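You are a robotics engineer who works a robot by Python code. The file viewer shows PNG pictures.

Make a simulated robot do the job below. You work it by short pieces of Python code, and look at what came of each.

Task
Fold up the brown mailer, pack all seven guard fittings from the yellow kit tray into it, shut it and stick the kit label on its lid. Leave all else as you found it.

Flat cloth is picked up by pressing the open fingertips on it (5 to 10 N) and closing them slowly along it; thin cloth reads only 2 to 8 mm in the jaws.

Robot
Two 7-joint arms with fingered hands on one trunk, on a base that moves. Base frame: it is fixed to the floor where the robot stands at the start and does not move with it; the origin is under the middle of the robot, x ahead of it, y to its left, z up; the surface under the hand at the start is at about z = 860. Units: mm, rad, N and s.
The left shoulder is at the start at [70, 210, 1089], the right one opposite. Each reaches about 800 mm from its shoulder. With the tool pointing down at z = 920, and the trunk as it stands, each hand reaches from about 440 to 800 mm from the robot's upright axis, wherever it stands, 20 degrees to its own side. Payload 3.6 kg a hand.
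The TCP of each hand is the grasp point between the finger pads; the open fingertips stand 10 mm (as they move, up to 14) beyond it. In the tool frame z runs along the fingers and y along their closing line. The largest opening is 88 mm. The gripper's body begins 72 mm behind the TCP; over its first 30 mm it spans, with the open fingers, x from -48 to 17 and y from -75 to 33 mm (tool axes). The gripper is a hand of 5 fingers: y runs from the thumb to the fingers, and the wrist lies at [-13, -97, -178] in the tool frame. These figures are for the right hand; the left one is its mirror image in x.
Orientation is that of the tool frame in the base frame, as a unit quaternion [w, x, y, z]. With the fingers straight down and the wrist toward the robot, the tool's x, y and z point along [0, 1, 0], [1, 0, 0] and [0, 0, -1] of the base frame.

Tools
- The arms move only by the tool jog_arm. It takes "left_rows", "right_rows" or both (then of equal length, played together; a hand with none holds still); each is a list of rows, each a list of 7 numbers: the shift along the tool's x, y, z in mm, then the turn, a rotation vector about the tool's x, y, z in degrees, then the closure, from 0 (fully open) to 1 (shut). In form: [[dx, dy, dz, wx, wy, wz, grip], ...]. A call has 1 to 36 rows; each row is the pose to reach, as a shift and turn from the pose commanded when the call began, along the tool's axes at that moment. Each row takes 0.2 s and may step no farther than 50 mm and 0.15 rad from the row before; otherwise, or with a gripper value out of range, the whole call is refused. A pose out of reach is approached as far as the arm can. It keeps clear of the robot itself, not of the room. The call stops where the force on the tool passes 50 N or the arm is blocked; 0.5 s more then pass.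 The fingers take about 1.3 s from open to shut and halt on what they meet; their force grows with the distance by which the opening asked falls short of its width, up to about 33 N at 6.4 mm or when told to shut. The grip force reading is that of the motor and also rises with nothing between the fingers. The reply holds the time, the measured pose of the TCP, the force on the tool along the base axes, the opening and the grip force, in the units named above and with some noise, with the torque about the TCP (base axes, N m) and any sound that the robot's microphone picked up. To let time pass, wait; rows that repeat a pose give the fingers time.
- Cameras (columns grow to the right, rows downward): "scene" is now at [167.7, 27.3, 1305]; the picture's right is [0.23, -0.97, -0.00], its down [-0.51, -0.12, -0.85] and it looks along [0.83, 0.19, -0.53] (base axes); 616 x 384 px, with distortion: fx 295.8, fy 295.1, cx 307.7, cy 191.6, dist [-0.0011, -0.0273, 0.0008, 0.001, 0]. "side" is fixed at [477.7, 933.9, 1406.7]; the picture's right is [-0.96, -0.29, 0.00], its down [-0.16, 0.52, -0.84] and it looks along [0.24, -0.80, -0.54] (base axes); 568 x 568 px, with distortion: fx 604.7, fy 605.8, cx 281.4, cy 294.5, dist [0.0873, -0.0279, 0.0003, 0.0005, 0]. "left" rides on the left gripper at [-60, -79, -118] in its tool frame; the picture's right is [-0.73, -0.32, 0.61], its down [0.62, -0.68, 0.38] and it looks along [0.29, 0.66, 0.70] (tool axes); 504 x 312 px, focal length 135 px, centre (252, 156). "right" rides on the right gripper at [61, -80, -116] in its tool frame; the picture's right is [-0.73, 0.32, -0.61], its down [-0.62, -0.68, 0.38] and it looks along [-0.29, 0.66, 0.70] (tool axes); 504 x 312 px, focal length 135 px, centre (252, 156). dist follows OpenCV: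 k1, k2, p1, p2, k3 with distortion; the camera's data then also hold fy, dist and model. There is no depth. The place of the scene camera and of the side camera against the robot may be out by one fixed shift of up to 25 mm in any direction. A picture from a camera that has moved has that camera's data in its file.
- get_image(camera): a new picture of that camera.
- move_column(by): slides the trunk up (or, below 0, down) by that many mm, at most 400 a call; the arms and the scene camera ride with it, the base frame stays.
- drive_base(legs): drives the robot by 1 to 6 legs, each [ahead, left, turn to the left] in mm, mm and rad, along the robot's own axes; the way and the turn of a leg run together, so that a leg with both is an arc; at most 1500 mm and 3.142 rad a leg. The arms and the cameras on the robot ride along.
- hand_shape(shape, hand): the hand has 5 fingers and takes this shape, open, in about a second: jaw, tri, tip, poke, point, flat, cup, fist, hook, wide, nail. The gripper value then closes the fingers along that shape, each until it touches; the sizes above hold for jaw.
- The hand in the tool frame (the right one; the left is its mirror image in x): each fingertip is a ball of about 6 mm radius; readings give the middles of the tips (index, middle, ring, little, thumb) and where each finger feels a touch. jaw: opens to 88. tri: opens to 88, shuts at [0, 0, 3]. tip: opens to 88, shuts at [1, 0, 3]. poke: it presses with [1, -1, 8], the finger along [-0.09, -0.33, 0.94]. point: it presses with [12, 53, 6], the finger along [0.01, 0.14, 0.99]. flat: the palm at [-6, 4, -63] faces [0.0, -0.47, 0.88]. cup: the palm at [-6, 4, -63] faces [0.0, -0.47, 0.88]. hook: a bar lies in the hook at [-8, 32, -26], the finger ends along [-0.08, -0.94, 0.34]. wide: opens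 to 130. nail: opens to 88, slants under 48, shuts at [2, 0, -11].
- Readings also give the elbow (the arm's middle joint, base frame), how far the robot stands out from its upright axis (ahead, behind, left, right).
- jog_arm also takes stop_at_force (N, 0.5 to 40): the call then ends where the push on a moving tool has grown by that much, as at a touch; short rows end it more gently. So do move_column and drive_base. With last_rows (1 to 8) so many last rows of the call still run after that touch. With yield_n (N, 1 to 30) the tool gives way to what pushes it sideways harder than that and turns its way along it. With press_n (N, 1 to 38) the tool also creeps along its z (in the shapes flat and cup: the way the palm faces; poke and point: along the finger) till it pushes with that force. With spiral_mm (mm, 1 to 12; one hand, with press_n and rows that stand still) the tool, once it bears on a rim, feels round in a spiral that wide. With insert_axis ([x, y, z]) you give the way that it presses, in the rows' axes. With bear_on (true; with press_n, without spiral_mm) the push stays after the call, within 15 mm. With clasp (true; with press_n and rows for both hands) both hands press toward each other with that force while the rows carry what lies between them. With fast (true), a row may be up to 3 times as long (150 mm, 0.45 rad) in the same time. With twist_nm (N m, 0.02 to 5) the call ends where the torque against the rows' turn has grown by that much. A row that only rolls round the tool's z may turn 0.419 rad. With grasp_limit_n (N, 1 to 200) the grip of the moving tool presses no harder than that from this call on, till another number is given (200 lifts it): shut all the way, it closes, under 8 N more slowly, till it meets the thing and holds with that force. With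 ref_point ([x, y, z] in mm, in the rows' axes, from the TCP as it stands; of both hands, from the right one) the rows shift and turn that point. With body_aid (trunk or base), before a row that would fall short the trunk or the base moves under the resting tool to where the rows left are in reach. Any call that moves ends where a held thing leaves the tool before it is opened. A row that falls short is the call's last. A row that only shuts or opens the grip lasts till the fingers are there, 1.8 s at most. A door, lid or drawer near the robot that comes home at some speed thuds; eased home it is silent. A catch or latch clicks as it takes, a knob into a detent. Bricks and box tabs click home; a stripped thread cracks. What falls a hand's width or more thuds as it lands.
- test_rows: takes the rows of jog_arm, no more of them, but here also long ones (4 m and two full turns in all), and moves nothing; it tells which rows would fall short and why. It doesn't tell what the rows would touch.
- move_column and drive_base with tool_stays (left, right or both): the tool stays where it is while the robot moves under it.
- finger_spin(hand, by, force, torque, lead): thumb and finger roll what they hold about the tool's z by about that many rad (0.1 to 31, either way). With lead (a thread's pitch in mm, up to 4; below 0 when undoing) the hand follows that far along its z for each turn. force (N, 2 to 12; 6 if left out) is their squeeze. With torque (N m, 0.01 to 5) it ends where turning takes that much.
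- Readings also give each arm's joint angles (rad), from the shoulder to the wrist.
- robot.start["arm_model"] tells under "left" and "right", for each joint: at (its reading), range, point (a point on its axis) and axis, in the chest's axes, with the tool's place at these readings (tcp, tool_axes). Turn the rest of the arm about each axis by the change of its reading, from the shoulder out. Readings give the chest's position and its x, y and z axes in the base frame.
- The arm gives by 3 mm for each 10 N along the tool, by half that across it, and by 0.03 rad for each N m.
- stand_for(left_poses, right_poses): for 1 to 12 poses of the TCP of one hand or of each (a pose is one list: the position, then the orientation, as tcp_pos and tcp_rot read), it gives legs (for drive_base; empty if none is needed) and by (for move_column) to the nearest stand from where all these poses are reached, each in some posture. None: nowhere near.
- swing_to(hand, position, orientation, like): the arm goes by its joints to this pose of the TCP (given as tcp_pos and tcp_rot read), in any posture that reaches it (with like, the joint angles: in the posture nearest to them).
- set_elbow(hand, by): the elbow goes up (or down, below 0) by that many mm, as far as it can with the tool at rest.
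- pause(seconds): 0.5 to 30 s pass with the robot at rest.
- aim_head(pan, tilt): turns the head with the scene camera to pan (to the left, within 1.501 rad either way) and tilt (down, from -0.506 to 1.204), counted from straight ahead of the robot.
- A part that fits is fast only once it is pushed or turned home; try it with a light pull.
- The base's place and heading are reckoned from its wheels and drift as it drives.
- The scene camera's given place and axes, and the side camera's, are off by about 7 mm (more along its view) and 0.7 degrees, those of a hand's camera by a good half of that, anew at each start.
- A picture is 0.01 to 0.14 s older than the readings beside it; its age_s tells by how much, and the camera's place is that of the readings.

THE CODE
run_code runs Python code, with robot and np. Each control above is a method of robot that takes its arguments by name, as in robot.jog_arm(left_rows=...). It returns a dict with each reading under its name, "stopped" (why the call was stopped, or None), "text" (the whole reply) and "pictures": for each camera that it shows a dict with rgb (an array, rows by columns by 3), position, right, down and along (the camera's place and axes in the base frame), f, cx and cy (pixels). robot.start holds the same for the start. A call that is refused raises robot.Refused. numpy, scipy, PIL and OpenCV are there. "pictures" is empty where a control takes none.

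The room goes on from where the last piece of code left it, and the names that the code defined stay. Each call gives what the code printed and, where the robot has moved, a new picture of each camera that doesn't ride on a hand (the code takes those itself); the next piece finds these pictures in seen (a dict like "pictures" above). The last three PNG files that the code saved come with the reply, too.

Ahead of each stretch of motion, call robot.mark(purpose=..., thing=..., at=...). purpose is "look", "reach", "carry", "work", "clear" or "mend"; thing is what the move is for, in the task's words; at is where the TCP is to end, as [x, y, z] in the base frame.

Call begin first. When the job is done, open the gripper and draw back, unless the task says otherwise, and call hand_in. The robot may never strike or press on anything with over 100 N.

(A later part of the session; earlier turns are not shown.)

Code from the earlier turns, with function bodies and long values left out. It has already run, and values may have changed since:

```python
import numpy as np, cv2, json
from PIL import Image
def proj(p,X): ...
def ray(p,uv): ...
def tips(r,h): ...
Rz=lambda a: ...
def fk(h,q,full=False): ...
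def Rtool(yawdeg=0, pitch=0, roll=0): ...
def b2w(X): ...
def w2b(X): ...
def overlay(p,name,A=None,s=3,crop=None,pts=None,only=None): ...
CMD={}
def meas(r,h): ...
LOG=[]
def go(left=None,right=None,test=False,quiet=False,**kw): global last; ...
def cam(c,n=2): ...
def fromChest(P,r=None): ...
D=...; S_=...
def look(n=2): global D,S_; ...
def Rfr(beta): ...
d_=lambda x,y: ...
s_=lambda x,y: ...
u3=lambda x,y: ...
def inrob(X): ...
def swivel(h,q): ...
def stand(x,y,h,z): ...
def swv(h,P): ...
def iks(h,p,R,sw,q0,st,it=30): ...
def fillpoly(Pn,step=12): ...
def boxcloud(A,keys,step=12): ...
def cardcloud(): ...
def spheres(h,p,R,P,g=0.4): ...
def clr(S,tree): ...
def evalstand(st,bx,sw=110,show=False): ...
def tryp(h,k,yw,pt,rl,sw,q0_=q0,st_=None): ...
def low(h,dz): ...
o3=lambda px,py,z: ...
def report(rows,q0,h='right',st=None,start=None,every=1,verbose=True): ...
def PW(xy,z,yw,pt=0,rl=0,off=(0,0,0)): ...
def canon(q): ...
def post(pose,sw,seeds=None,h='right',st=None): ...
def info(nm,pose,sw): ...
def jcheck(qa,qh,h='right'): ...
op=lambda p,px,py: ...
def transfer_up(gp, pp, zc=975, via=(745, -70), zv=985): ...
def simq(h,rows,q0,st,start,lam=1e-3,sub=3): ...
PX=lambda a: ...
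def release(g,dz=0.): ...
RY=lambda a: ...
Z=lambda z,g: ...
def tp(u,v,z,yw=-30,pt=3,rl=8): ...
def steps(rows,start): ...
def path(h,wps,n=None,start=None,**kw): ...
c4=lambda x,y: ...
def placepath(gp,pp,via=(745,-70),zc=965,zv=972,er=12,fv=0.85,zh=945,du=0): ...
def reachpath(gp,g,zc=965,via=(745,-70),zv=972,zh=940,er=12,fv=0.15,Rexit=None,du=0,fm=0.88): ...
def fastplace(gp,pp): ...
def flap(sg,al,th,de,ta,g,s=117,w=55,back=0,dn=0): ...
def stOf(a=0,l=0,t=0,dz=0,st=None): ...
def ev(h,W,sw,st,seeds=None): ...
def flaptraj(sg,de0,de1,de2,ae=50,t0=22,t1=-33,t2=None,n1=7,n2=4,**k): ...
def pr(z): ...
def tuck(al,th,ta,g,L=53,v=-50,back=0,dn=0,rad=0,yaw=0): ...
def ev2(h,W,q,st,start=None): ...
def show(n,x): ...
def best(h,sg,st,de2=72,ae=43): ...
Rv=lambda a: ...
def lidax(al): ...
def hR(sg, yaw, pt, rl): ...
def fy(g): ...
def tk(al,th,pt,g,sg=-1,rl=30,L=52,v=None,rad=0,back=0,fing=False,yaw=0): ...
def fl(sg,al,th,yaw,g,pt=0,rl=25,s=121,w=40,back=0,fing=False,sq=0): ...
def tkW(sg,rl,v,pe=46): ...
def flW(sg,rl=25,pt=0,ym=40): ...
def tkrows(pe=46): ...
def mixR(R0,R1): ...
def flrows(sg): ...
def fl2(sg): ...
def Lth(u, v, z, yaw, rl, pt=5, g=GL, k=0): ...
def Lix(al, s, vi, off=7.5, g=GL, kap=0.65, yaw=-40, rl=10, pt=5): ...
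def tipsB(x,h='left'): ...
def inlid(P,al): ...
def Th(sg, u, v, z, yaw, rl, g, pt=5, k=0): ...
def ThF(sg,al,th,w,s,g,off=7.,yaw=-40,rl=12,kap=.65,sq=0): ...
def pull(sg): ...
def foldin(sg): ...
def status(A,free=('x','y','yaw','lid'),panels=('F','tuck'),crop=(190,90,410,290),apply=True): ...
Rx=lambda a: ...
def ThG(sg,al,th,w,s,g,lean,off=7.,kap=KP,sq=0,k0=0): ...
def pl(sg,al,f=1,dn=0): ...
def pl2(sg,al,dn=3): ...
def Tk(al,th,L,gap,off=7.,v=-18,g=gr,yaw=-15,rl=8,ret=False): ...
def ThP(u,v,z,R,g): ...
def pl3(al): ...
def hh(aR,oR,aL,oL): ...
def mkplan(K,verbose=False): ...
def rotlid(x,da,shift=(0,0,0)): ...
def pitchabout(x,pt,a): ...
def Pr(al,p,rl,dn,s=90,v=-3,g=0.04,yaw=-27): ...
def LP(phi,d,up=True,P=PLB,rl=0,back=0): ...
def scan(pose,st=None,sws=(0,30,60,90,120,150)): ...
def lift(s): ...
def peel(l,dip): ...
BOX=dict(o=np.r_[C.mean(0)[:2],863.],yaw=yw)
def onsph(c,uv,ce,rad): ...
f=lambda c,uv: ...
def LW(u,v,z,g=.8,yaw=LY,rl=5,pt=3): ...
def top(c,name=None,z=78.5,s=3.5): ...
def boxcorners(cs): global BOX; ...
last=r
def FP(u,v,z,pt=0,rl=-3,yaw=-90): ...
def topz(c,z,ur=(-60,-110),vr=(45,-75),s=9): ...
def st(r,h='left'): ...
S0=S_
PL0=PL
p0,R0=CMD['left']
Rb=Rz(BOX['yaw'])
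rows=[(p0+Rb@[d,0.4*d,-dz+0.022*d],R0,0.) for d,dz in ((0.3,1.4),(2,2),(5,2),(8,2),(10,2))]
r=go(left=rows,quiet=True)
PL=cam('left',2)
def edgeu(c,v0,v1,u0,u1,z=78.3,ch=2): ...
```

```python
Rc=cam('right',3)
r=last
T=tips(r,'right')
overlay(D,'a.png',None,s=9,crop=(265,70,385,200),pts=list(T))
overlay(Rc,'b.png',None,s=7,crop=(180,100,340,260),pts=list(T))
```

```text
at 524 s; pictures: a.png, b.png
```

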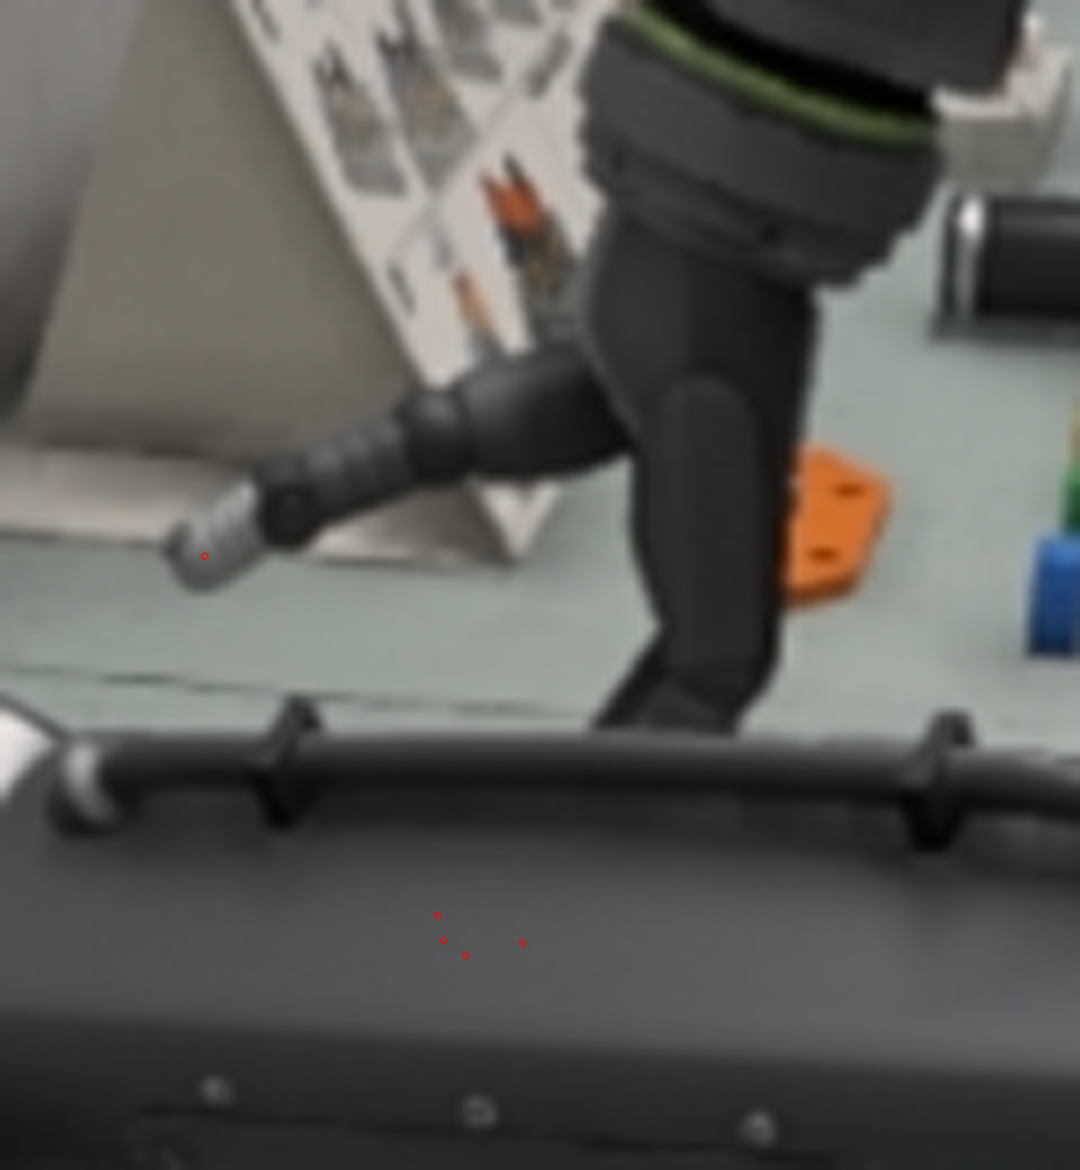

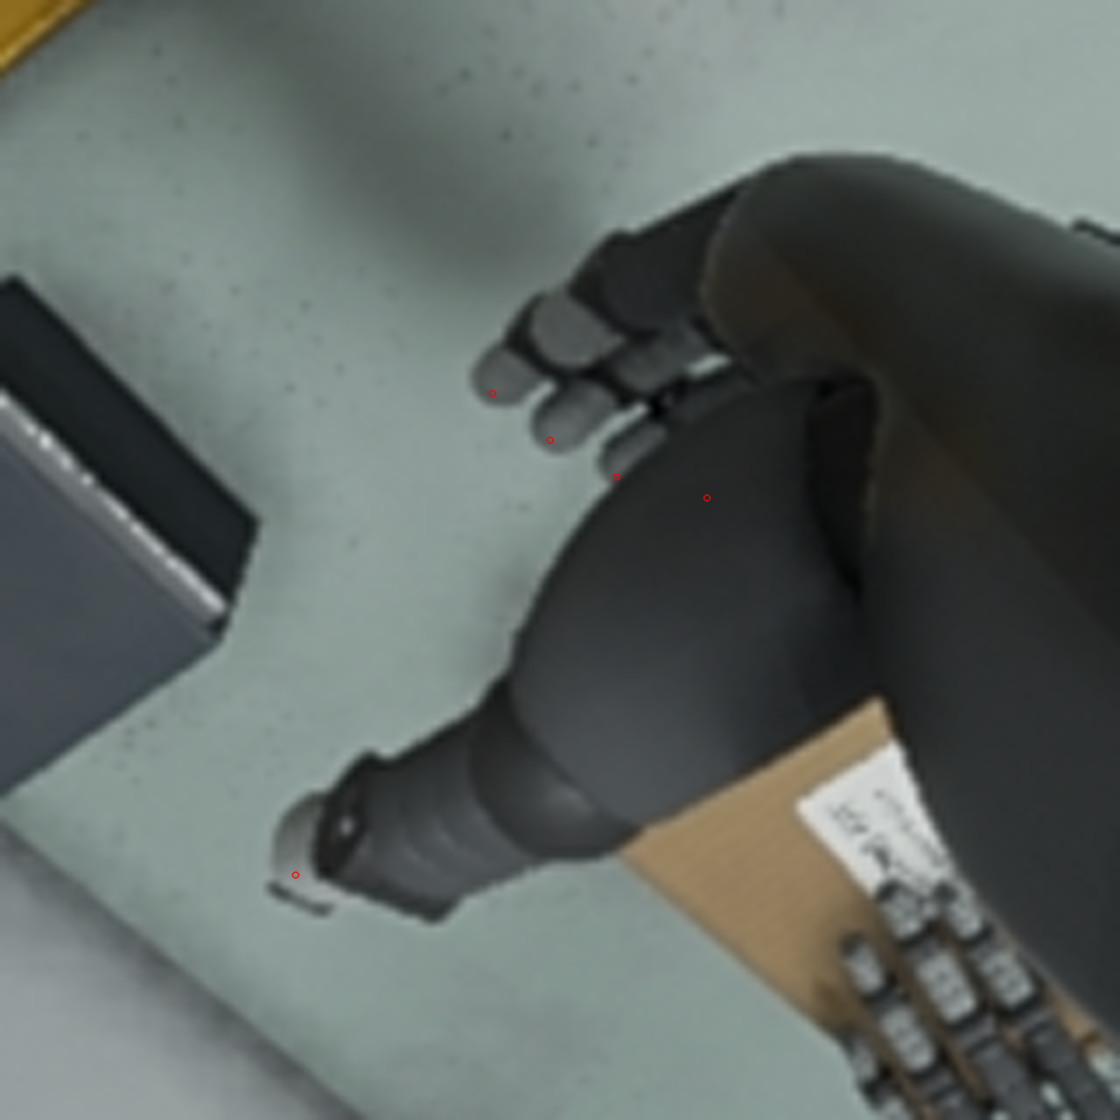

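```python
im0=np.array(Image.open('side.png').convert('RGB'))
p,R=meas(last,'right'); s=9
def plane(im,c,x,sc=2,zr=(-70,25),yr=(-10,80)):
    zs=np.arange(zr[1],zr[0],-1/s); ys=np.arange(yr[0],yr[1],1/s); Z,Y=np.meshgrid(zs,ys)
    X=p+np.c_[np.full(Z.size,x),Y.ravel(),Z.ravel()]@R.T
    uv=((proj(c,X)+.5)*sc-.5).reshape(*Z.shape,2).astype(np.float32)
    o=cv2.remap(im,uv[...,0],uv[...,1],cv2.INTER_CUBIC); o=np.clip(255*(o/255.)**.6,0,255).astype(np.uint8)
    for z in range(-70,25,10): cv2.line(o,(int((zr[1]-z)*s),0),(int((zr[1]-z)*s),12),(255,0,0),1); cv2.putText(o,str(z),(int((zr[1]-z)*s)-10,26),0,.45,(255,0,0))
    for y in range(-10,80,10): cv2.line(o,(0,int((y-yr[0])*s)),(12,int((y-yr[0])*s)),(255,0,0),1); cv2.putText(o,str(y),(14,int((y-yr[0])*s)+4),0,.45,(255,0,0))
    for t in last['right_fingertips'][:4]:
        cv2.circle(o,(int((zr[1]-t[2])*s),int((t[1]-yr[0])*s)),3,(255,0,0),1)
    return o
Image.fromarray(np.hstack([plane(im0,D,-9),plane(im0,D,-30)])).save('a.png')
print('view dir in tool',(R.T@(p-D['position'])/np.linalg.norm(p-D['position'])).round(2))
print(last['right_fingertips'])
for r in LOG[-22:]:
    print(r['time_s'],r['right_width'],r['right_fingertips'],'|',r['left_width'],r['left_fingertips'][:2])
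```

```text
view dir in tool [0.94 0.29 0.15]
[[4.6, 41.4, 4.3], [-9.6, 41.3, 3.7], [-23.3, 41.3, -0.5], [-35.3, 40.7, -12.5], [0.4, -42.8, 3.2]]
469.1 71.2 [[5.2, 43.0, 2.9], [-9.6, 42.5, 2.6], [-22.8, 42.7, 0.1], [-36.4, 41.2, -13.3], [0.0, -44.8, 2.4]] | 42.6 [[-4.9, 27.0, 3.5], [10.8, 27.1, 3.2]]
471.6 75.5 [[5.2, 43.0, 2.9], [-9.6, 42.5, 2.6], [-22.8, 42.7, 0.1], [-36.4, 41.2, -13.3], [1.0, -44.6, 2.4]] | 42.6 [[-4.9, 27.0, 3.5], [10.8, 27.1, 3.2]]
474.1 71.1 [[5.2, 43.0, 2.9], [-9.6, 42.5, 2.6], [-22.8, 42.7, 0.1], [-36.4, 41.2, -13.3], [-0.1, -44.2, 1.5]] | 42.6 [[-4.9, 27.0, 3.5], [10.8, 27.1, 3.2]]
477.4 84.7 [[5.4, 47.1, 3.7], [-9.3, 48.2, 3.7], [-23.3, 48.7, 0.5], [-35.9, 46.9, -16.4], [0.2, -49.4, 1.9]] | 42.3 [[-4.9, 27.0, 3.5], [10.8, 27.1, 3.2]]
480.0 82.8 [[4.9, 48.9, 2.7], [-9.3, 48.2, 3.7], [-23.3, 48.7, 0.5], [-35.9, 46.9, -16.4], [0.2, -49.4, 1.9]] | 41.9 [[-4.9, 27.0, 3.5], [10.8, 27.1, 3.2]]
481.9 83.3 [[5.1, 45.2, 2.9], [-8.8, 47.7, 4.1], [-23.3, 48.7, 0.5], [-35.9, 46.9, -16.4], [0.2, -49.4, 1.9]] | 42.1 [[-4.7, 26.3, 3.3], [10.8, 27.1, 3.2]]
484.7 81.1 [[5.0, 48.1, 2.9], [-8.7, 49.0, 3.0], [-22.5, 49.7, 0.4], [-35.9, 46.9, -16.4], [0.2, -49.4, 1.9]] | 36.2 [[-5.3, 23.1, 3.7], [9.5, 24.3, 3.3]]
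491.0 36.9 [[5.0, 24.2, 2.5], [-9.1, 25.1, 3.2], [-23.5, 24.8, -0.6], [-35.6, 26.2, -10.4], [0.4, -25.5, 3.3]] | 36.2 [[-5.3, 23.1, 3.7], [9.5, 24.3, 3.3]]
494.0 0.0 [[5.5, 3.8, 4.1], [-9.2, 4.2, 1.9], [-23.1, 0.0, 0.2], [-36.0, 2.5, -9.9], [0.2, -7.6, 3.6]] | 36.2 [[-5.3, 23.1, 3.7], [9.5, 24.3, 3.3]]
496.9 0.0 [[4.1, 2.9, 3.5], [-9.6, 6.1, 2.0], [-23.3, -1.0, 1.2], [-35.0, 1.1, -9.7], [-1.4, -4.3, 2.8]] | 36.2 [[-5.3, 23.1, 3.7], [9.5, 24.3, 3.3]]
500.0 0.0 [[4.1, 2.9, 3.5], [-9.6, 5.5, 1.7], [-23.3, -1.0, 1.2], [-35.0, 1.1, -9.7], [0.0, -3.9, 2.5]] | 36.2 [[-5.3, 23.1, 3.7], [9.5, 24.3, 3.3]]
503.0 0.0 [[4.4, 3.6, 4.1], [-10.4, 5.2, 0.9], [-23.3, -1.0, 1.2], [-35.0, 1.1, -9.7], [2.0, -4.0, 3.2]] | 17.9 [[-4.4, 15.2, 2.5], [9.2, 15.7, 2.9]]
504.2 0.0 [[4.4, 3.6, 4.1], [-10.4, 5.2, 0.9], [-23.3, -1.0, 1.2], [-35.0, 1.1, -9.7], [2.0, -4.0, 3.2]] | 17.9 [[-4.4, 15.2, 2.5], [9.2, 15.7, 2.9]]
505.6 0.0 [[4.4, 3.6, 4.1], [-8.5, 4.1, 2.7], [-23.3, -1.0, 1.2], [-35.0, 1.1, -9.7], [0.4, -4.1, 2.9]] | 16.9 [[-4.4, 15.2, 2.5], [9.2, 15.7, 2.9]]
509.6 72.5 [[4.6, 41.4, 4.3], [-9.6, 41.3, 3.7], [-23.3, 41.3, -0.5], [-35.3, 40.7, -12.5], [0.4, -42.8, 3.2]] | 17.9 [[-4.4, 15.2, 2.5], [9.2, 15.7, 2.9]]
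511.4 72.5 [[4.6, 41.4, 4.3], [-9.6, 41.3, 3.7], [-23.3, 41.3, -0.5], [-35.3, 40.7, -12.5], [0.4, -42.8, 3.2]] | 53.8 [[-5.4, 31.9, 2.7], [9.4, 31.9, 3.4]]
513.8 72.5 [[4.6, 41.4, 4.3], [-9.6, 41.3, 3.7], [-23.3, 41.3, -0.5], [-35.3, 40.7, -12.5], [0.4, -42.8, 3.2]] | 0.1 [[-8.3, 77.2, -16.2], [9.5, 88.8, -16.6]]
515.8 72.5 [[4.6, 41.4, 4.3], [-9.6, 41.3, 3.7], [-23.3, 41.3, -0.5], [-35.3, 40.7, -12.5], [0.4, -42.8, 3.2]] | 0.1 [[-10.7, 78.7, -18.8], [9.0, 89.6, -17.3]]
518.1 72.5 [[4.6, 41.4, 4.3], [-9.6, 41.3, 3.7], [-23.3, 41.3, -0.5], [-35.3, 40.7, -12.5], [0.4, -42.8, 3.2]] | 0.1 [[-10.7, 78.7, -18.8], [8.8, 88.9, -16.2]]
519.5 72.5 [[4.6, 41.4, 4.3], [-9.6, 41.3, 3.7], [-23.3, 41.3, -0.5], [-35.3, 40.7, -12.5], [0.4, -42.8, 3.2]] | 0.1 [[-10.2, 77.2, -17.4], [8.8, 88.9, -16.2]]
522.2 72.5 [[4.6, 41.4, 4.3], [-9.6, 41.3, 3.7], [-23.3, 41.3, -0.5], [-35.3, 40.7, -12.5], [0.4, -42.8, 3.2]] | 0.1 [[-8.5, 78.1, -17.4], [8.8, 89.5, -16.7]]
523.9 72.5 [[4.6, 41.4, 4.3], [-9.6, 41.3, 3.7], [-23.3, 41.3, -0.5], [-35.3, 40.7, -12.5], [0.4, -42.8, 3.2]] | 0.1 [[-8.5, 78.1, -17.4], [5.7, 90.3, -17.7]]
at 524 s; pictures: a.png
```

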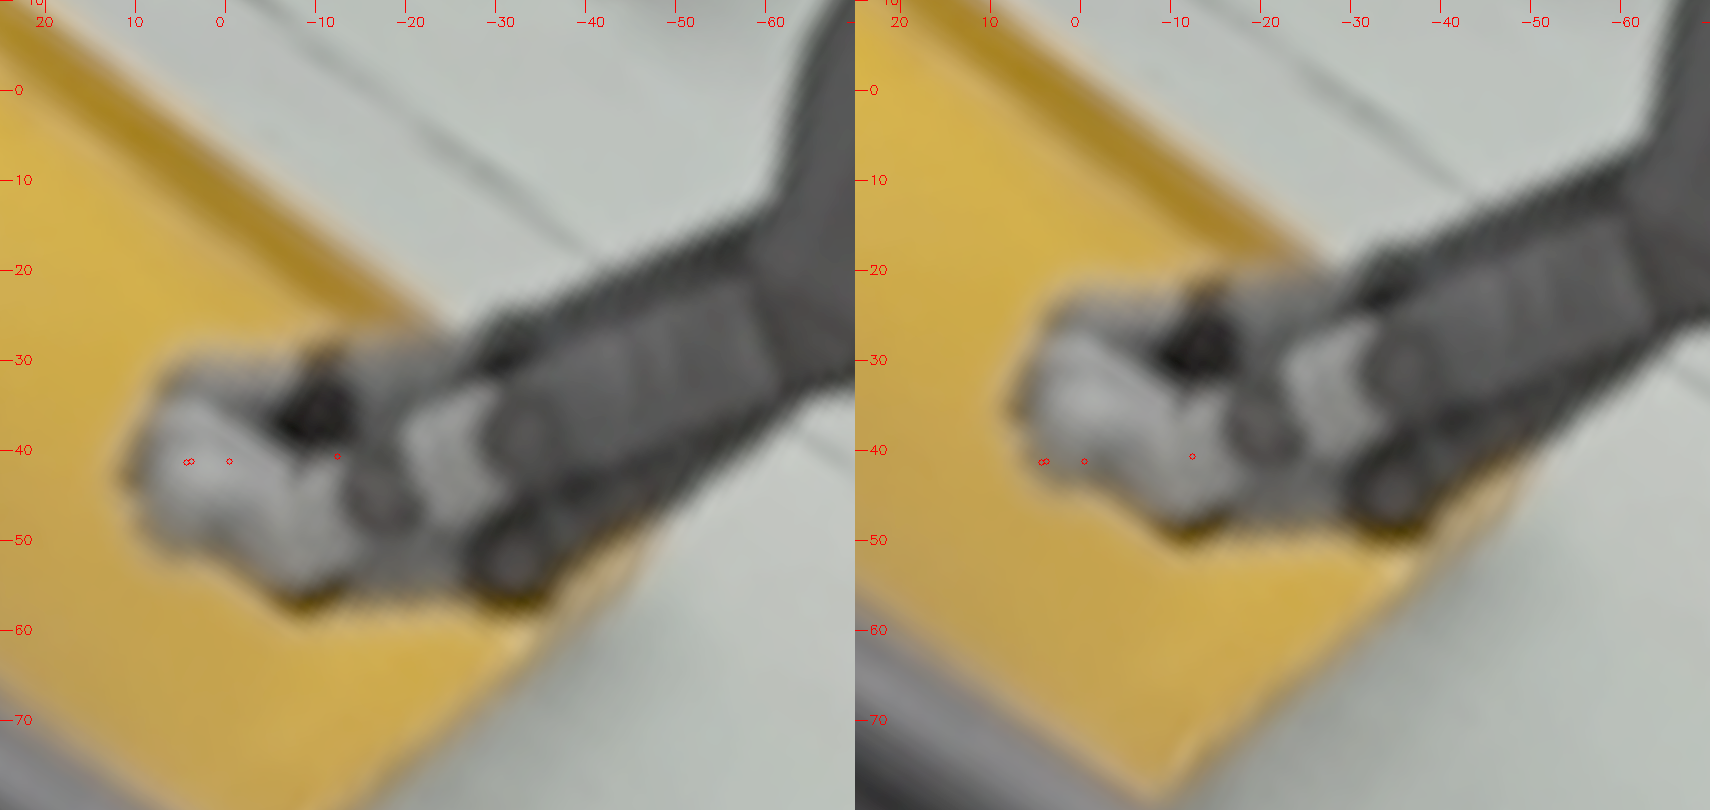

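```python
BY=np.degrees(BOX['yaw'])
def RI(u,v,z,yw=24,dip=36,g=.6,rl=0):
    R=Rtool(BY+yw+180,-(90-dip),rl); return (b2w([u,v,z])-R@[5,fy(g)+.4,3.2],R,g)
def front(c,u=-91.5,s=14,vr=(30,-30),zr=(92,56)):
    zs=np.arange(zr[0],zr[1],-1/s); vs=np.arange(vr[0],vr[1],-1/s); V,Z=np.meshgrid(vs,zs)
    uv=proj(c,b2w(np.c_[np.full(V.size,u),V.ravel(),Z.ravel()])).reshape(*V.shape,2).astype(np.float32)
    im=cv2.remap(np.ascontiguousarray(c['rgb']),uv[...,0],uv[...,1],cv2.INTER_CUBIC); im=np.clip(255*(im/255.)**.7,0,255).astype(np.uint8)
    for z in range(50,100,5): cv2.line(im,(0,int((zr[0]-z)*s)),(14,int((zr[0]-z)*s)),(255,0,0),1); cv2.putText(im,str(z),(16,int((zr[0]-z)*s)+4),0,.45,(255,0,0))
    for v in range(-40,41,5): cv2.line(im,(int((vr[0]-v)*s),0),(int((vr[0]-v)*s),12),(255,0,0),1); cv2.putText(im,str(v),(int((vr[0]-v)*s)-8,25),0,.45,(255,0,0))
    return im
Image.fromarray(np.vstack([front(S_),front(cam('left',4),u=-88.2)])).save('a.png')
print('scene cam in B',w2b(S_['position']).round())
W=[RI(-85,-175,140,yw=10,dip=35,g=.35),RI(-128,-55,100,yw=20,dip=36,g=.55),RI(-108,-3,79,yw=24,dip=36)]
rows=path('right',W,v=40)
ext=[RI(-92,0,76.5),RI(-88,0,83),RI(-80,0,86,yw=14,dip=32),RI(-74,0,94,yw=12,dip=30,g=1),RI(-62,0,140,yw=12,dip=32,g=1),RI(-35,10,160,yw=12,dip=26,g=1),RI(-48,15,99,yw=12,dip=30,g=1)]
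allr=rows+path('right',ext,start=rows[-1],v=20)
report(allr,last['right_joint angles'])
o=simq('right',allr,last['right_joint angles'],last,CMD['right']); oL=[(0,0,fromChest(fk('left',np.array(last['left_joint angles']),True)[2]))]*len(allr)
print(hh(allr,o,[(*CMD['left'],0)]*len(allr),oL)); print(len(rows))
r=go(right=allr[:36],test=True)
```

```text
scene cam in B [-321. -131.  641.]
0 [ 711.  -18. 1046.] [ 1.78  0.82 -2.26  2.37  0.91 -1.17 -1.28] e0 sw112 card88(18) lid136(21) wall127(21) disp133 dq0.03 d280
1 [ 687.   -1. 1044.] [ 1.74  0.74 -2.23  2.39  0.9  -1.22 -1.2 ] e0 sw111 card91(18) lid120(21) wall112(23) disp152 dq0.09 d273
2 [ 658.   23. 1039.] [ 1.68  0.61 -2.19  2.4   0.9  -1.27 -1.09] e0 sw109 card100(19) lid96(23) wall88(23) disp175 dq0.13 d272
3 [ 632.   49. 1033.] [ 1.64  0.48 -2.15  2.37  0.91 -1.3  -1.02] e0 sw108 card105(19) lid76(23) wall68(23) disp194 dq0.13 d279
4 [ 606.   77. 1023.] [ 1.6   0.34 -2.13  2.32  0.92 -1.32 -0.97] e0 sw107 card118(19) lid64(23) wall56(23) disp212 dq0.14 d292
5 [ 582.  107. 1009.] [ 1.56  0.2  -2.13  2.24  0.92 -1.31 -0.95] e0 sw106 card139(19) lid64(23) wall54(23) disp233 dq0.14 d313
6 [565. 139. 994.] [ 1.53  0.09 -2.13  2.13  0.94 -1.29 -0.98] e0 sw106 card166(19) lid63(23) wall52(23) disp252 dq0.11 d340
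7 [563. 172. 980.] [ 1.51  0.01 -2.13  2.    0.96 -1.23 -1.06] e0 sw106 card172(3) lid52(23) wall41(23) disp265 dq0.13 d372
8 [567. 198. 969.] [ 1.49 -0.04 -2.13  1.89  0.98 -1.18 -1.14] e0 sw107 card170(3) lid40(23) wall28(23) disp274 dq0.12 d399
9 [571. 211. 963.] [ 1.48 -0.06 -2.13  1.83  1.   -1.16 -1.19] e0 sw107 card169(3) lid32(23) wall21(23) disp273 dq0.06 d412
10 [578. 214. 961.] [ 1.47 -0.06 -2.14  1.8   1.   -1.14 -1.21] e0 sw107 card169(3) lid25(23) wall14(23) disp268 dq0.02 d417
11 [588. 218. 964.] [ 1.48 -0.05 -2.13  1.78  1.02 -1.13 -1.25] e0 sw108 card170(3) lid15(23) wall6(23) disp262 dq0.04 d421
12 [595. 218. 970.] [ 1.49 -0.05 -2.12  1.78  1.01 -1.17 -1.17] e0 sw108 card171(3) lid12(23) wall6(23) disp265 dq0.07 d422
13 [598. 217. 971.] [ 1.47 -0.07 -2.12  1.76  0.99 -1.22 -1.07] e0 sw107 card169(3) lid10(23) wall5(23) disp262 dq0.10 d426
14 [597. 216. 968.] [ 1.47 -0.08 -2.13  1.76  0.97 -1.23 -1.03] e0 sw107 card168(3) lid11(23) wall7(23) disp262 dq0.04 d427
15 [595. 215. 964.] [ 1.45 -0.1  -2.14  1.75  0.95 -1.24 -1.  ] e0 sw107 card166(3) lid12(23) wall10(23) disp262 dq0.03 d428
16 [597. 215. 972.] [ 1.47 -0.09 -2.12  1.76  0.97 -1.25 -1.01] e0 sw107 card169(3) lid19(23) wall19(23) disp263 dq0.02 d425
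17 [602. 216. 994.] [ 1.52 -0.07 -2.09  1.8   1.03 -1.25 -1.04] e0 sw108 card178(3) lid41(23) wall37(21) disp264 dq0.06 d418
18 [ 609.  218. 1012.] [ 1.57 -0.05 -2.06  1.81  1.07 -1.26 -1.07] e0 sw109 card187(3) lid56(21) wall50(21) disp265 dq0.05 d415
19 [ 625.  227. 1026.] [ 1.61 -0.06 -2.07  1.79  1.06 -1.26 -1.07] e0 sw111 card193(3) lid59(21) wall56(21) disp264 dq0.04 d419
20 [ 631.  232. 1030.] [ 1.62 -0.07 -2.08  1.78  1.05 -1.25 -1.06] e0 sw112 card196(3) lid59(21) wall58(21) disp265 dq0.02 d422
21 [ 630.  233. 1021.] [ 1.61 -0.08 -2.09  1.76  1.06 -1.23 -1.07] e0 sw112 card194(3) lid52(21) wall51(21) disp264 dq0.02 d427
22 [ 627.  234. 1003.] [ 1.57 -0.09 -2.11  1.72  1.05 -1.2  -1.08] e0 sw112 card188(3) lid36(21) wall33(21) disp261 dq0.04 d435
23 [622. 234. 981.] [ 1.53 -0.11 -2.14  1.68  1.03 -1.18 -1.07] e0 sw112 card180(3) lid19(21) wall14(21) disp260 dq0.05 d443
24 [618. 234. 969.] [ 1.5  -0.12 -2.15  1.66  1.01 -1.17 -1.07] e0 sw111 card175(3) lid12(21) wall5(21) disp260 dq0.03 d447
=> emax 0.0 card 88 lid 10 wall 5 disp 133 dqmax 0.14 margin 0.10 d 272-447 sw_end 111 [ 1.5  -0.12 -2.15  1.66  1.01 -1.17 -1.07]
[(257, 21, 21), (245, 21, 18), (227, 24, 18), (204, 24, 18), (182, 24, 18), (164, 24, 18), (147, 24, 18), (126, 24, 18), (107, 24, 21), (98, 24, 21), (90, 24, 21), (79, 24, 21), (75, 24, 21), (73, 24, 21), (78, 24, 21), (85, 24, 21), (85, 24, 21), (80, 24, 18), (73, 24, 18), (57, 24, 18), (50, 24, 18), (48, 24, 18), (48, 24, 18), (54, 24, 21), (56, 24, 21)]
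10
every row is in reach
right fingertips at the last pose, as now bent (base frame): [[605.0, 225.0, 932.0], [599.0, 238.0, 932.0], [590.0, 250.0, 934.0], [576.0, 257.0, 940.0], [640.0, 245.0, 1005.0]]
at 524 s; pictures: scene, side, a.png
```

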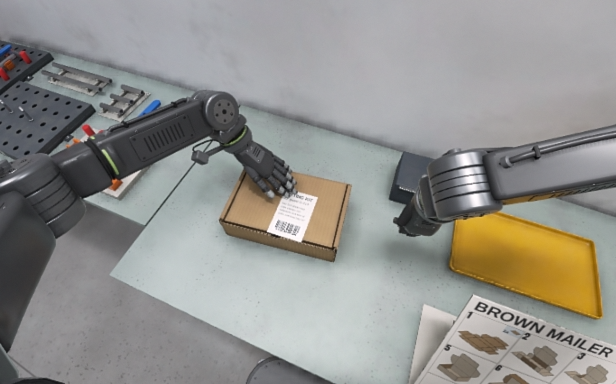

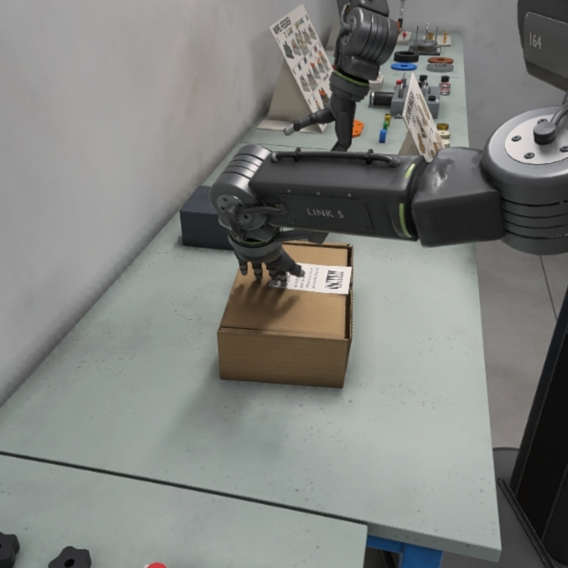

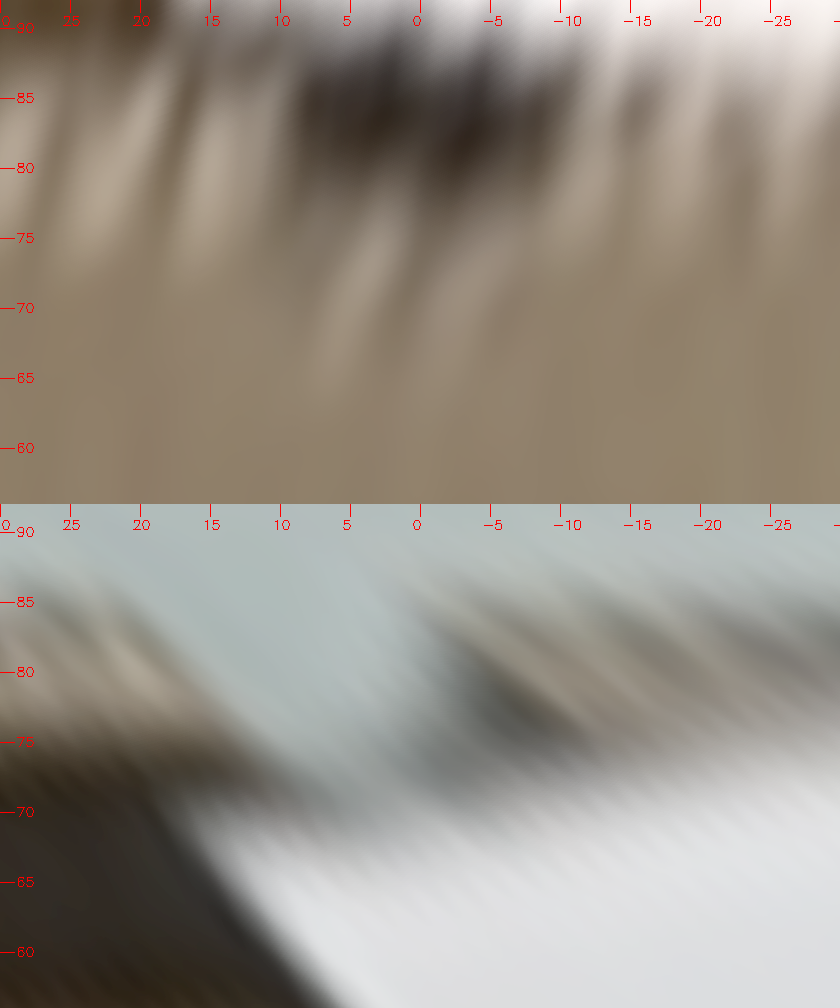

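```python
W=[RI(-85,-175,140,yw=10,dip=35,g=.35),RI(-126,-55,98,yw=20,dip=36,g=.55),RI(-106,-2,76,yw=24,dip=36)]
rows=path('right',W,v=40)
robot.mark(purpose="mend", thing="kit label", at=[float(v) for v in RI(-92,0,76)[0]])
r=go(right=rows,quiet=True); st(r,'right'); st(r,'left'); print(r['right_fingertips'])
look(3); PL=cam('left',3); PR=cam('right',3); T=tips(r,'right')
notch=[b2w(x) for x in ([-91.5,12,78],[-91.5,1,69],[-91.5,-10,78],[-86,23,78.5],[-89.5,-55,78.5])]
overlay(PR,'a.png',None,s=9,crop=(200,120,320,230),pts=list(T)+notch)
overlay(PL,'b.png',None,s=11,crop=(250,30,350,120),pts=list(T)+notch)
overlay(S_,'c.png',None,s=10,crop=(235,200,335,290),pts=list(T)+notch)
```

```text
F_B [-0.7 -0.1  0.2] touch None heard None stop None
[[-105.4, 0.5, 76.3], [-111.0, 13.7, 77.6], [-119.0, 25.2, 79.1], [-132.5, 33.2, 83.1], [-82.1, 17.3, 116.4]]
F_B [-1.5 -0.9  6.1] touch [None, [9.3, 89.5, -14.0], None, None, None] heard None stop None
[[9.7, 7.0, 83.7], [28.2, -3.1, 80.5], [46.3, 2.1, 85.9], [66.0, 18.8, 100.3], [-14.7, 32.7, 112.1]]
[[5.2, 24.7, 2.8], [-9.1, 23.5, 2.3], [-22.9, 23.8, -0.6], [-35.7, 25.8, -10.3], [-0.7, -24.3, 2.3]]
at 527 s; pictures: scene, side, a.png, b.png, c.png
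```

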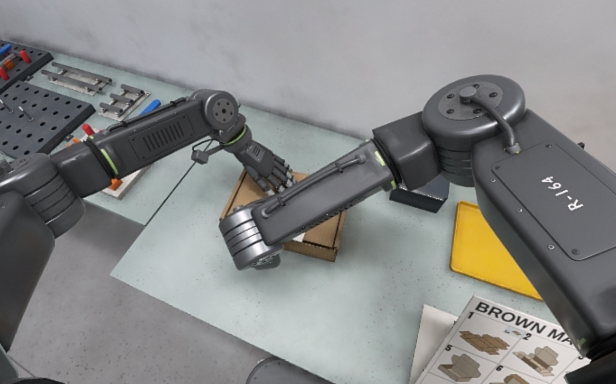

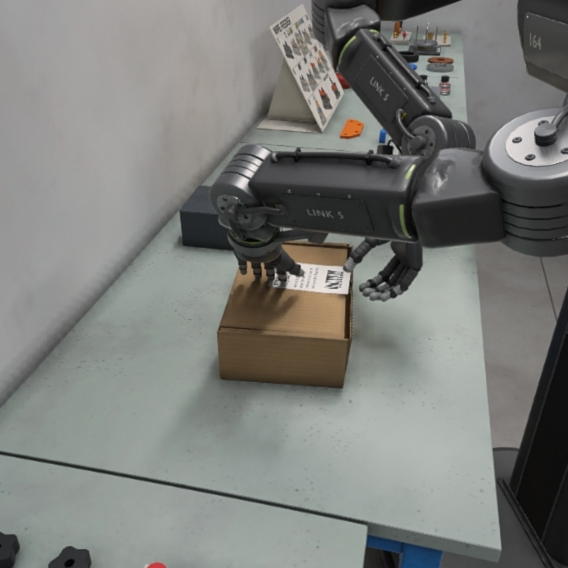

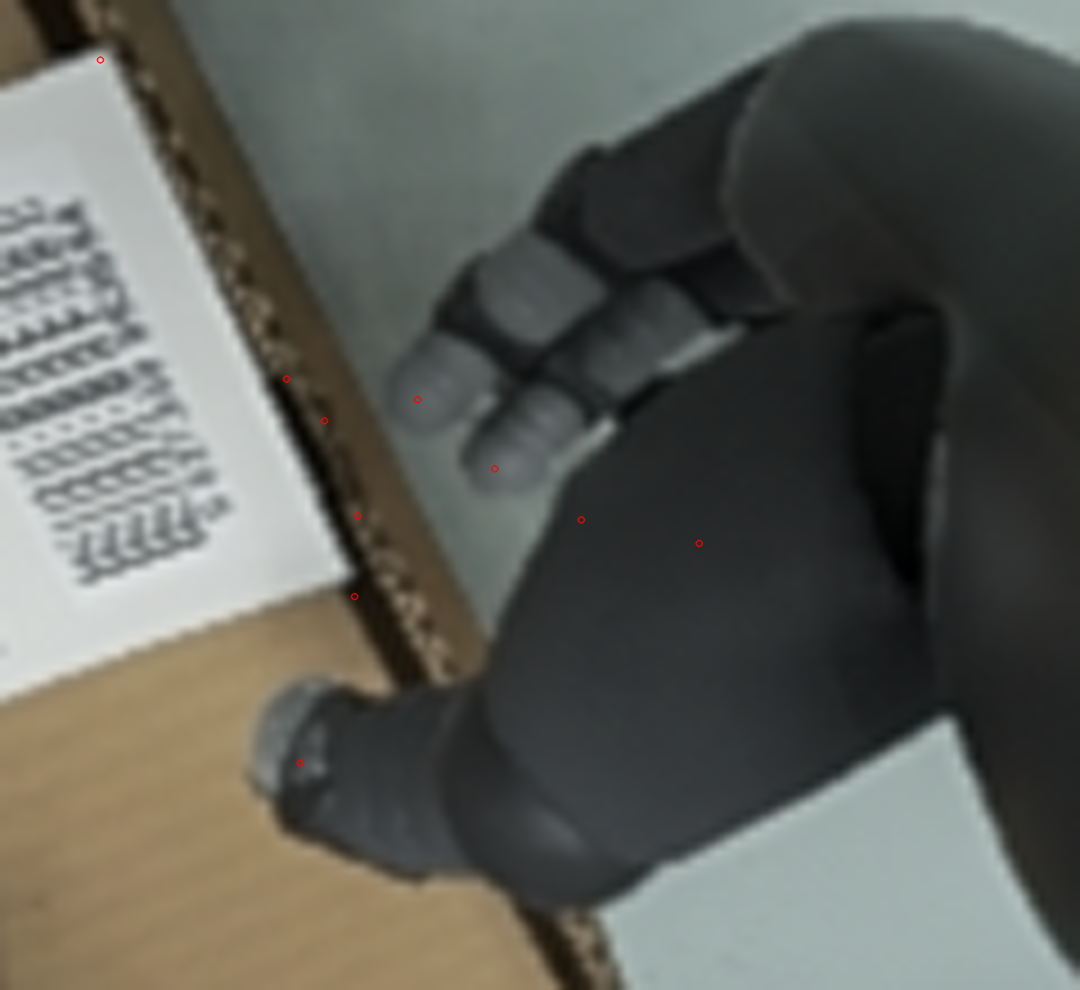

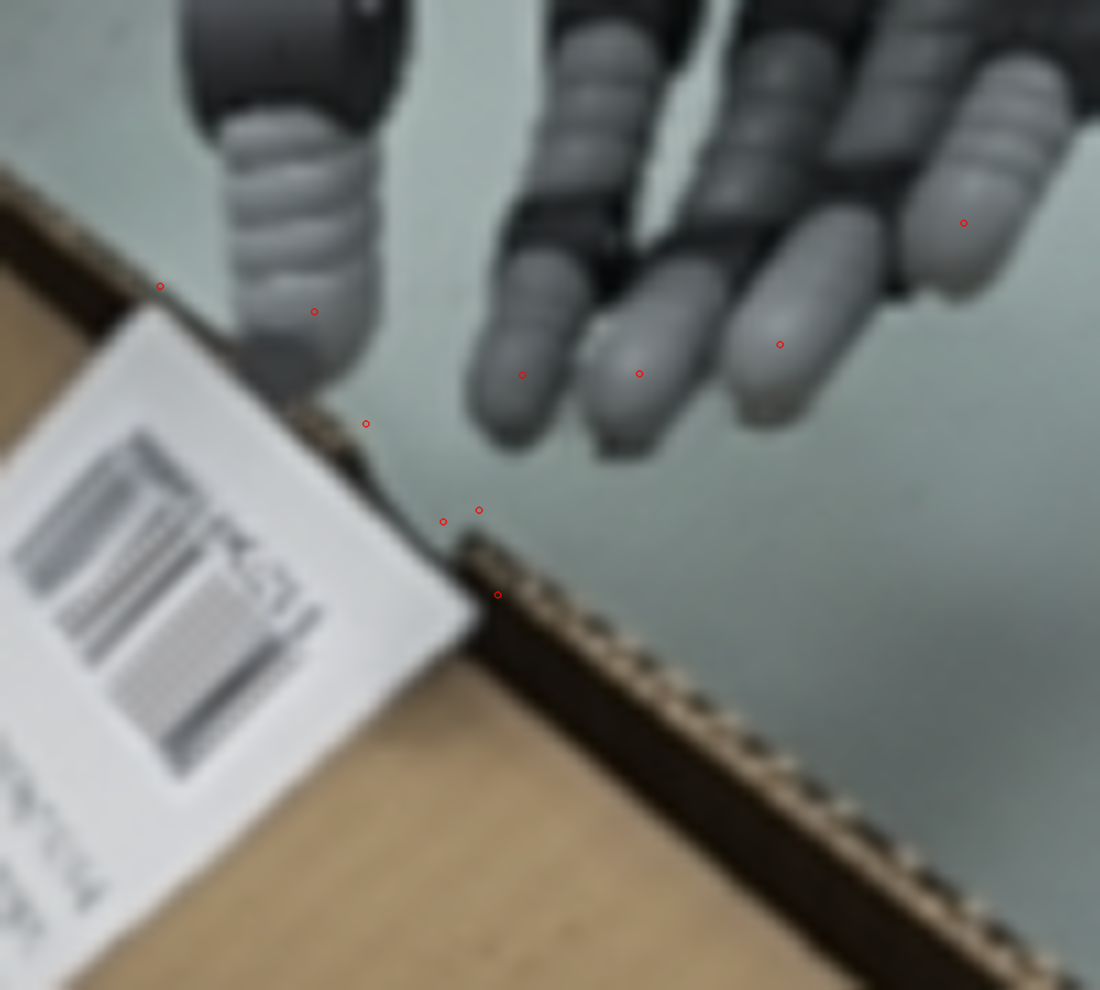

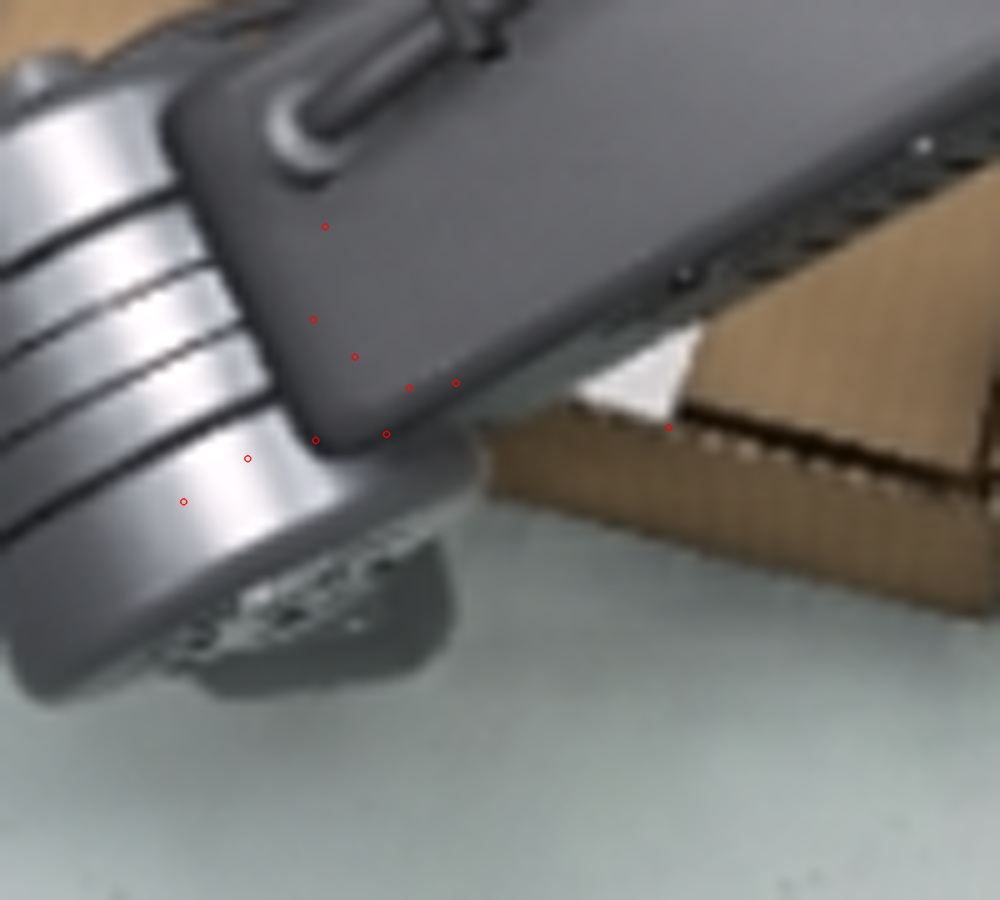

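```python
def tri2(cs,uvs):
    A=np.zeros((3,3)); b=np.zeros(3); ds=[]
    for c,uv in zip(cs,uvs):
        d=ray(c,np.array(uv,float))[0]; d=d/np.linalg.norm(d); M=np.eye(3)-np.outer(d,d); A+=M; b+=M@c['position']; ds.append(M)
    X=np.linalg.solve(A,b); return w2b(X).round(1),round(max(np.linalg.norm(M@(X-c['position'])) for M,c in zip(ds,cs)),1)
fr=lambda x,y:(200+(x+.5)/9-.5,120+(y+.5)/9-.5); fl=lambda x,y:(250+(x+.5)/11-.5,30+(y+.5)/11-.5)
for n,a,b in (('lab NL',(352,578),(487,612)),('lab NR',(108,45),(150,302)),('idx',(425,395),(517,395)),('mid',(503,457),(630,390)),('notchL',(352,505),(466,542)),('notchR',(285,368),(347,448))):
    print(n,tri2([PR,PL],[fr(*a),fl(*b)]))
print(w2b(PR['position']).round(),w2b(PL['position']).round())
Image.fromarray(np.vstack([topz(c,78,ur=(-70,-120),vr=(45,-35),s=10) for c in (PR,PL)])).save('a.png')
Image.fromarray(front(PR,u=-90.5)).save('b.png')
overlay(D,'c.png',None,s=12,crop=(320,240,410,320),pts=list(T)+notch)
```

```text
lab NL (array([-85.6,  21.6,  75.6]), np.float64(0.7))
lab NR (array([-89.2, -56.5,  76.3]), np.float64(1.4))
idx (array([-105.4,    0.7,   74.4]), np.float64(1.1))
mid (array([-111.4,   13. ,   75.7]), np.float64(1.2))
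notchL (array([-90.1,  11.5,  74.9]), np.float64(0.8))
notchR (array([-90.2, -11.1,  75.8]), np.float64(1.4))
[-124.  -61.  224.] [-41. 141. 217.]
at 527 s; pictures: a.png, b.png, c.png
```

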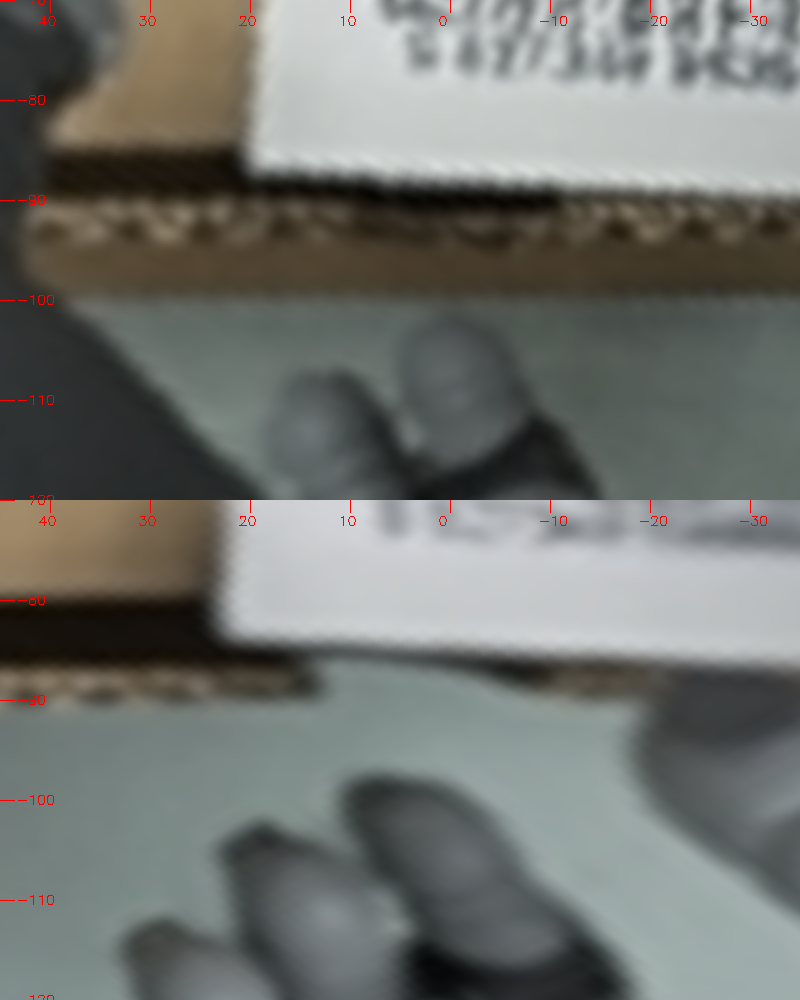

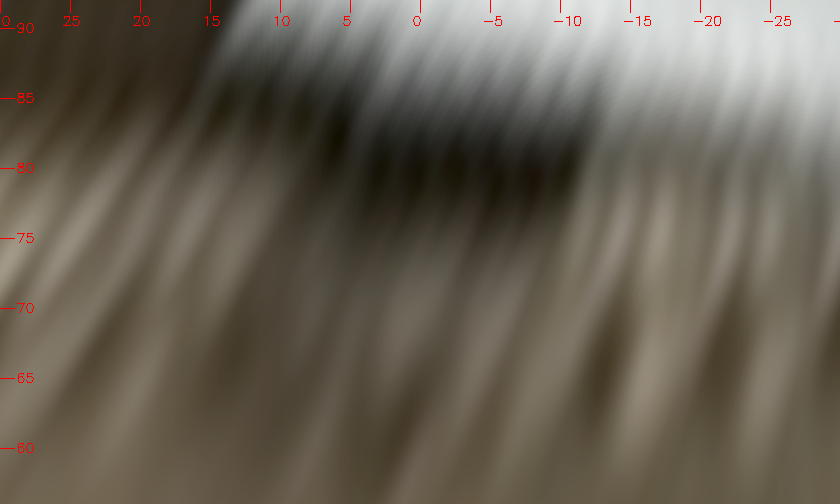

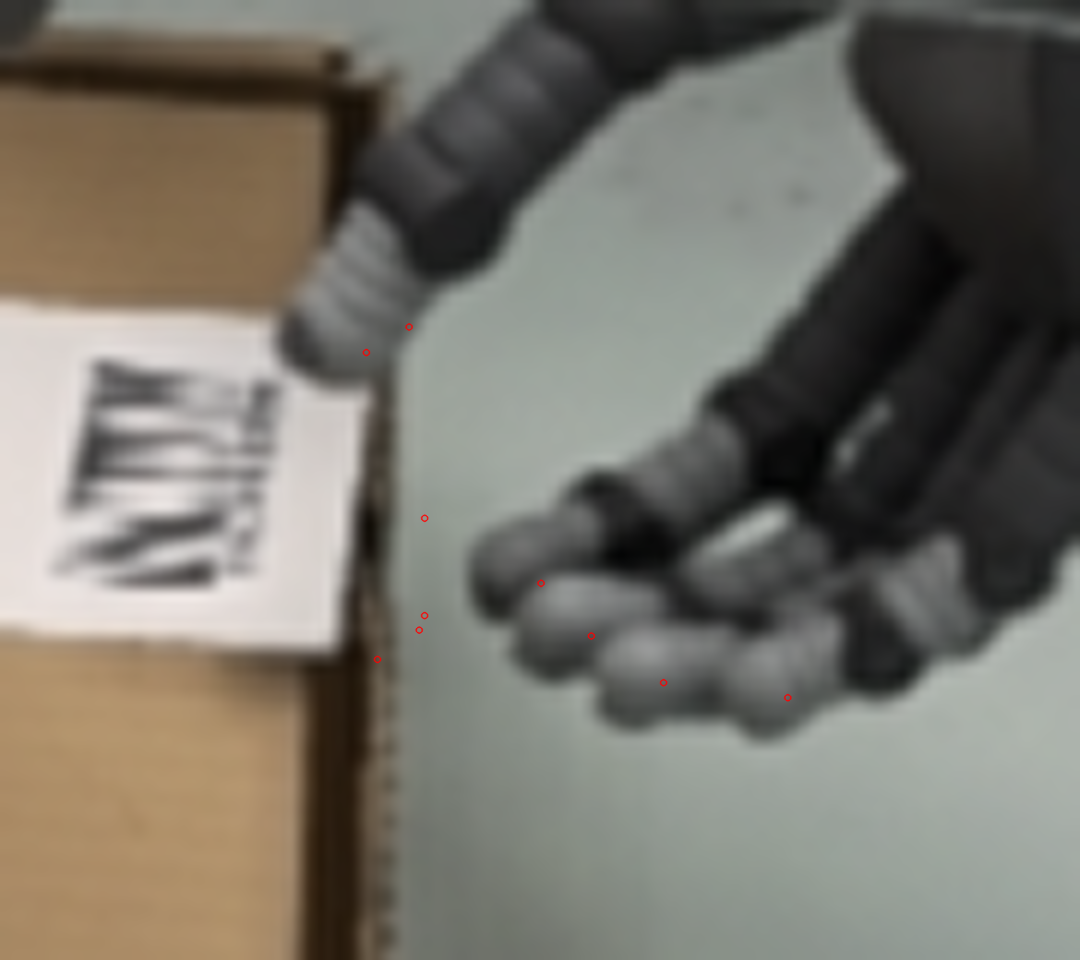

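```python
rows=[RI(u,-2.5,z) for u,z in ((-103.5,74.8),(-100,73.6),(-97,73.2),(-94.8,73.2),(-93,73.2),(-91.5,73.2))]
r=go(right=rows,quiet=True,stop_at_force=2.5); st(r,'right'); st(r,'left'); print(r['right_fingertips'])
def shots(n=3):
    global PL,PR,T
    look(n); PL=cam('left',n); PR=cam('right',n); T=tips(last,'right')
    overlay(PR,'a.png',None,s=9,crop=(190,110,310,220),pts=list(T))
    overlay(PL,'b.png',None,s=10,crop=(240,30,350,130),pts=list(T))
    overlay(D,'c.png',None,s=10,crop=(285,235,400,320))
shots()
print('cmd idx',w2b(CMD['right'][0]+CMD['right'][1]@[5,fy(.6)+.4,3.2]).round(1))
```

```text
F_B [-1.6  0.5  1. ] touch [None, [-5.7, 21.9, 10.4], None, None, None] heard None stop None
[[-92.2, -1.1, 73.2], [-97.3, 11.9, 73.1], [-105.7, 23.6, 76.0], [-119.2, 31.6, 80.0], [-68.9, 15.8, 113.3]]
F_B [-0.8 -1.6  6. ] touch [None, [8.4, 90.3, -12.8], None, None, None] heard None stop None
[[10.1, 7.1, 84.1], [28.1, -3.0, 80.5], [46.3, 2.3, 85.9], [65.9, 19.0, 100.3], [-14.8, 32.9, 112.1]]
[[5.2, 24.7, 2.8], [-8.7, 24.4, 3.4], [-22.9, 23.8, -0.6], [-35.7, 25.8, -10.3], [-0.7, -24.3, 2.3]]
cmd idx [-91.5  -2.5  73.2]
at 529 s; pictures: scene, side, a.png, b.png, c.png
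```

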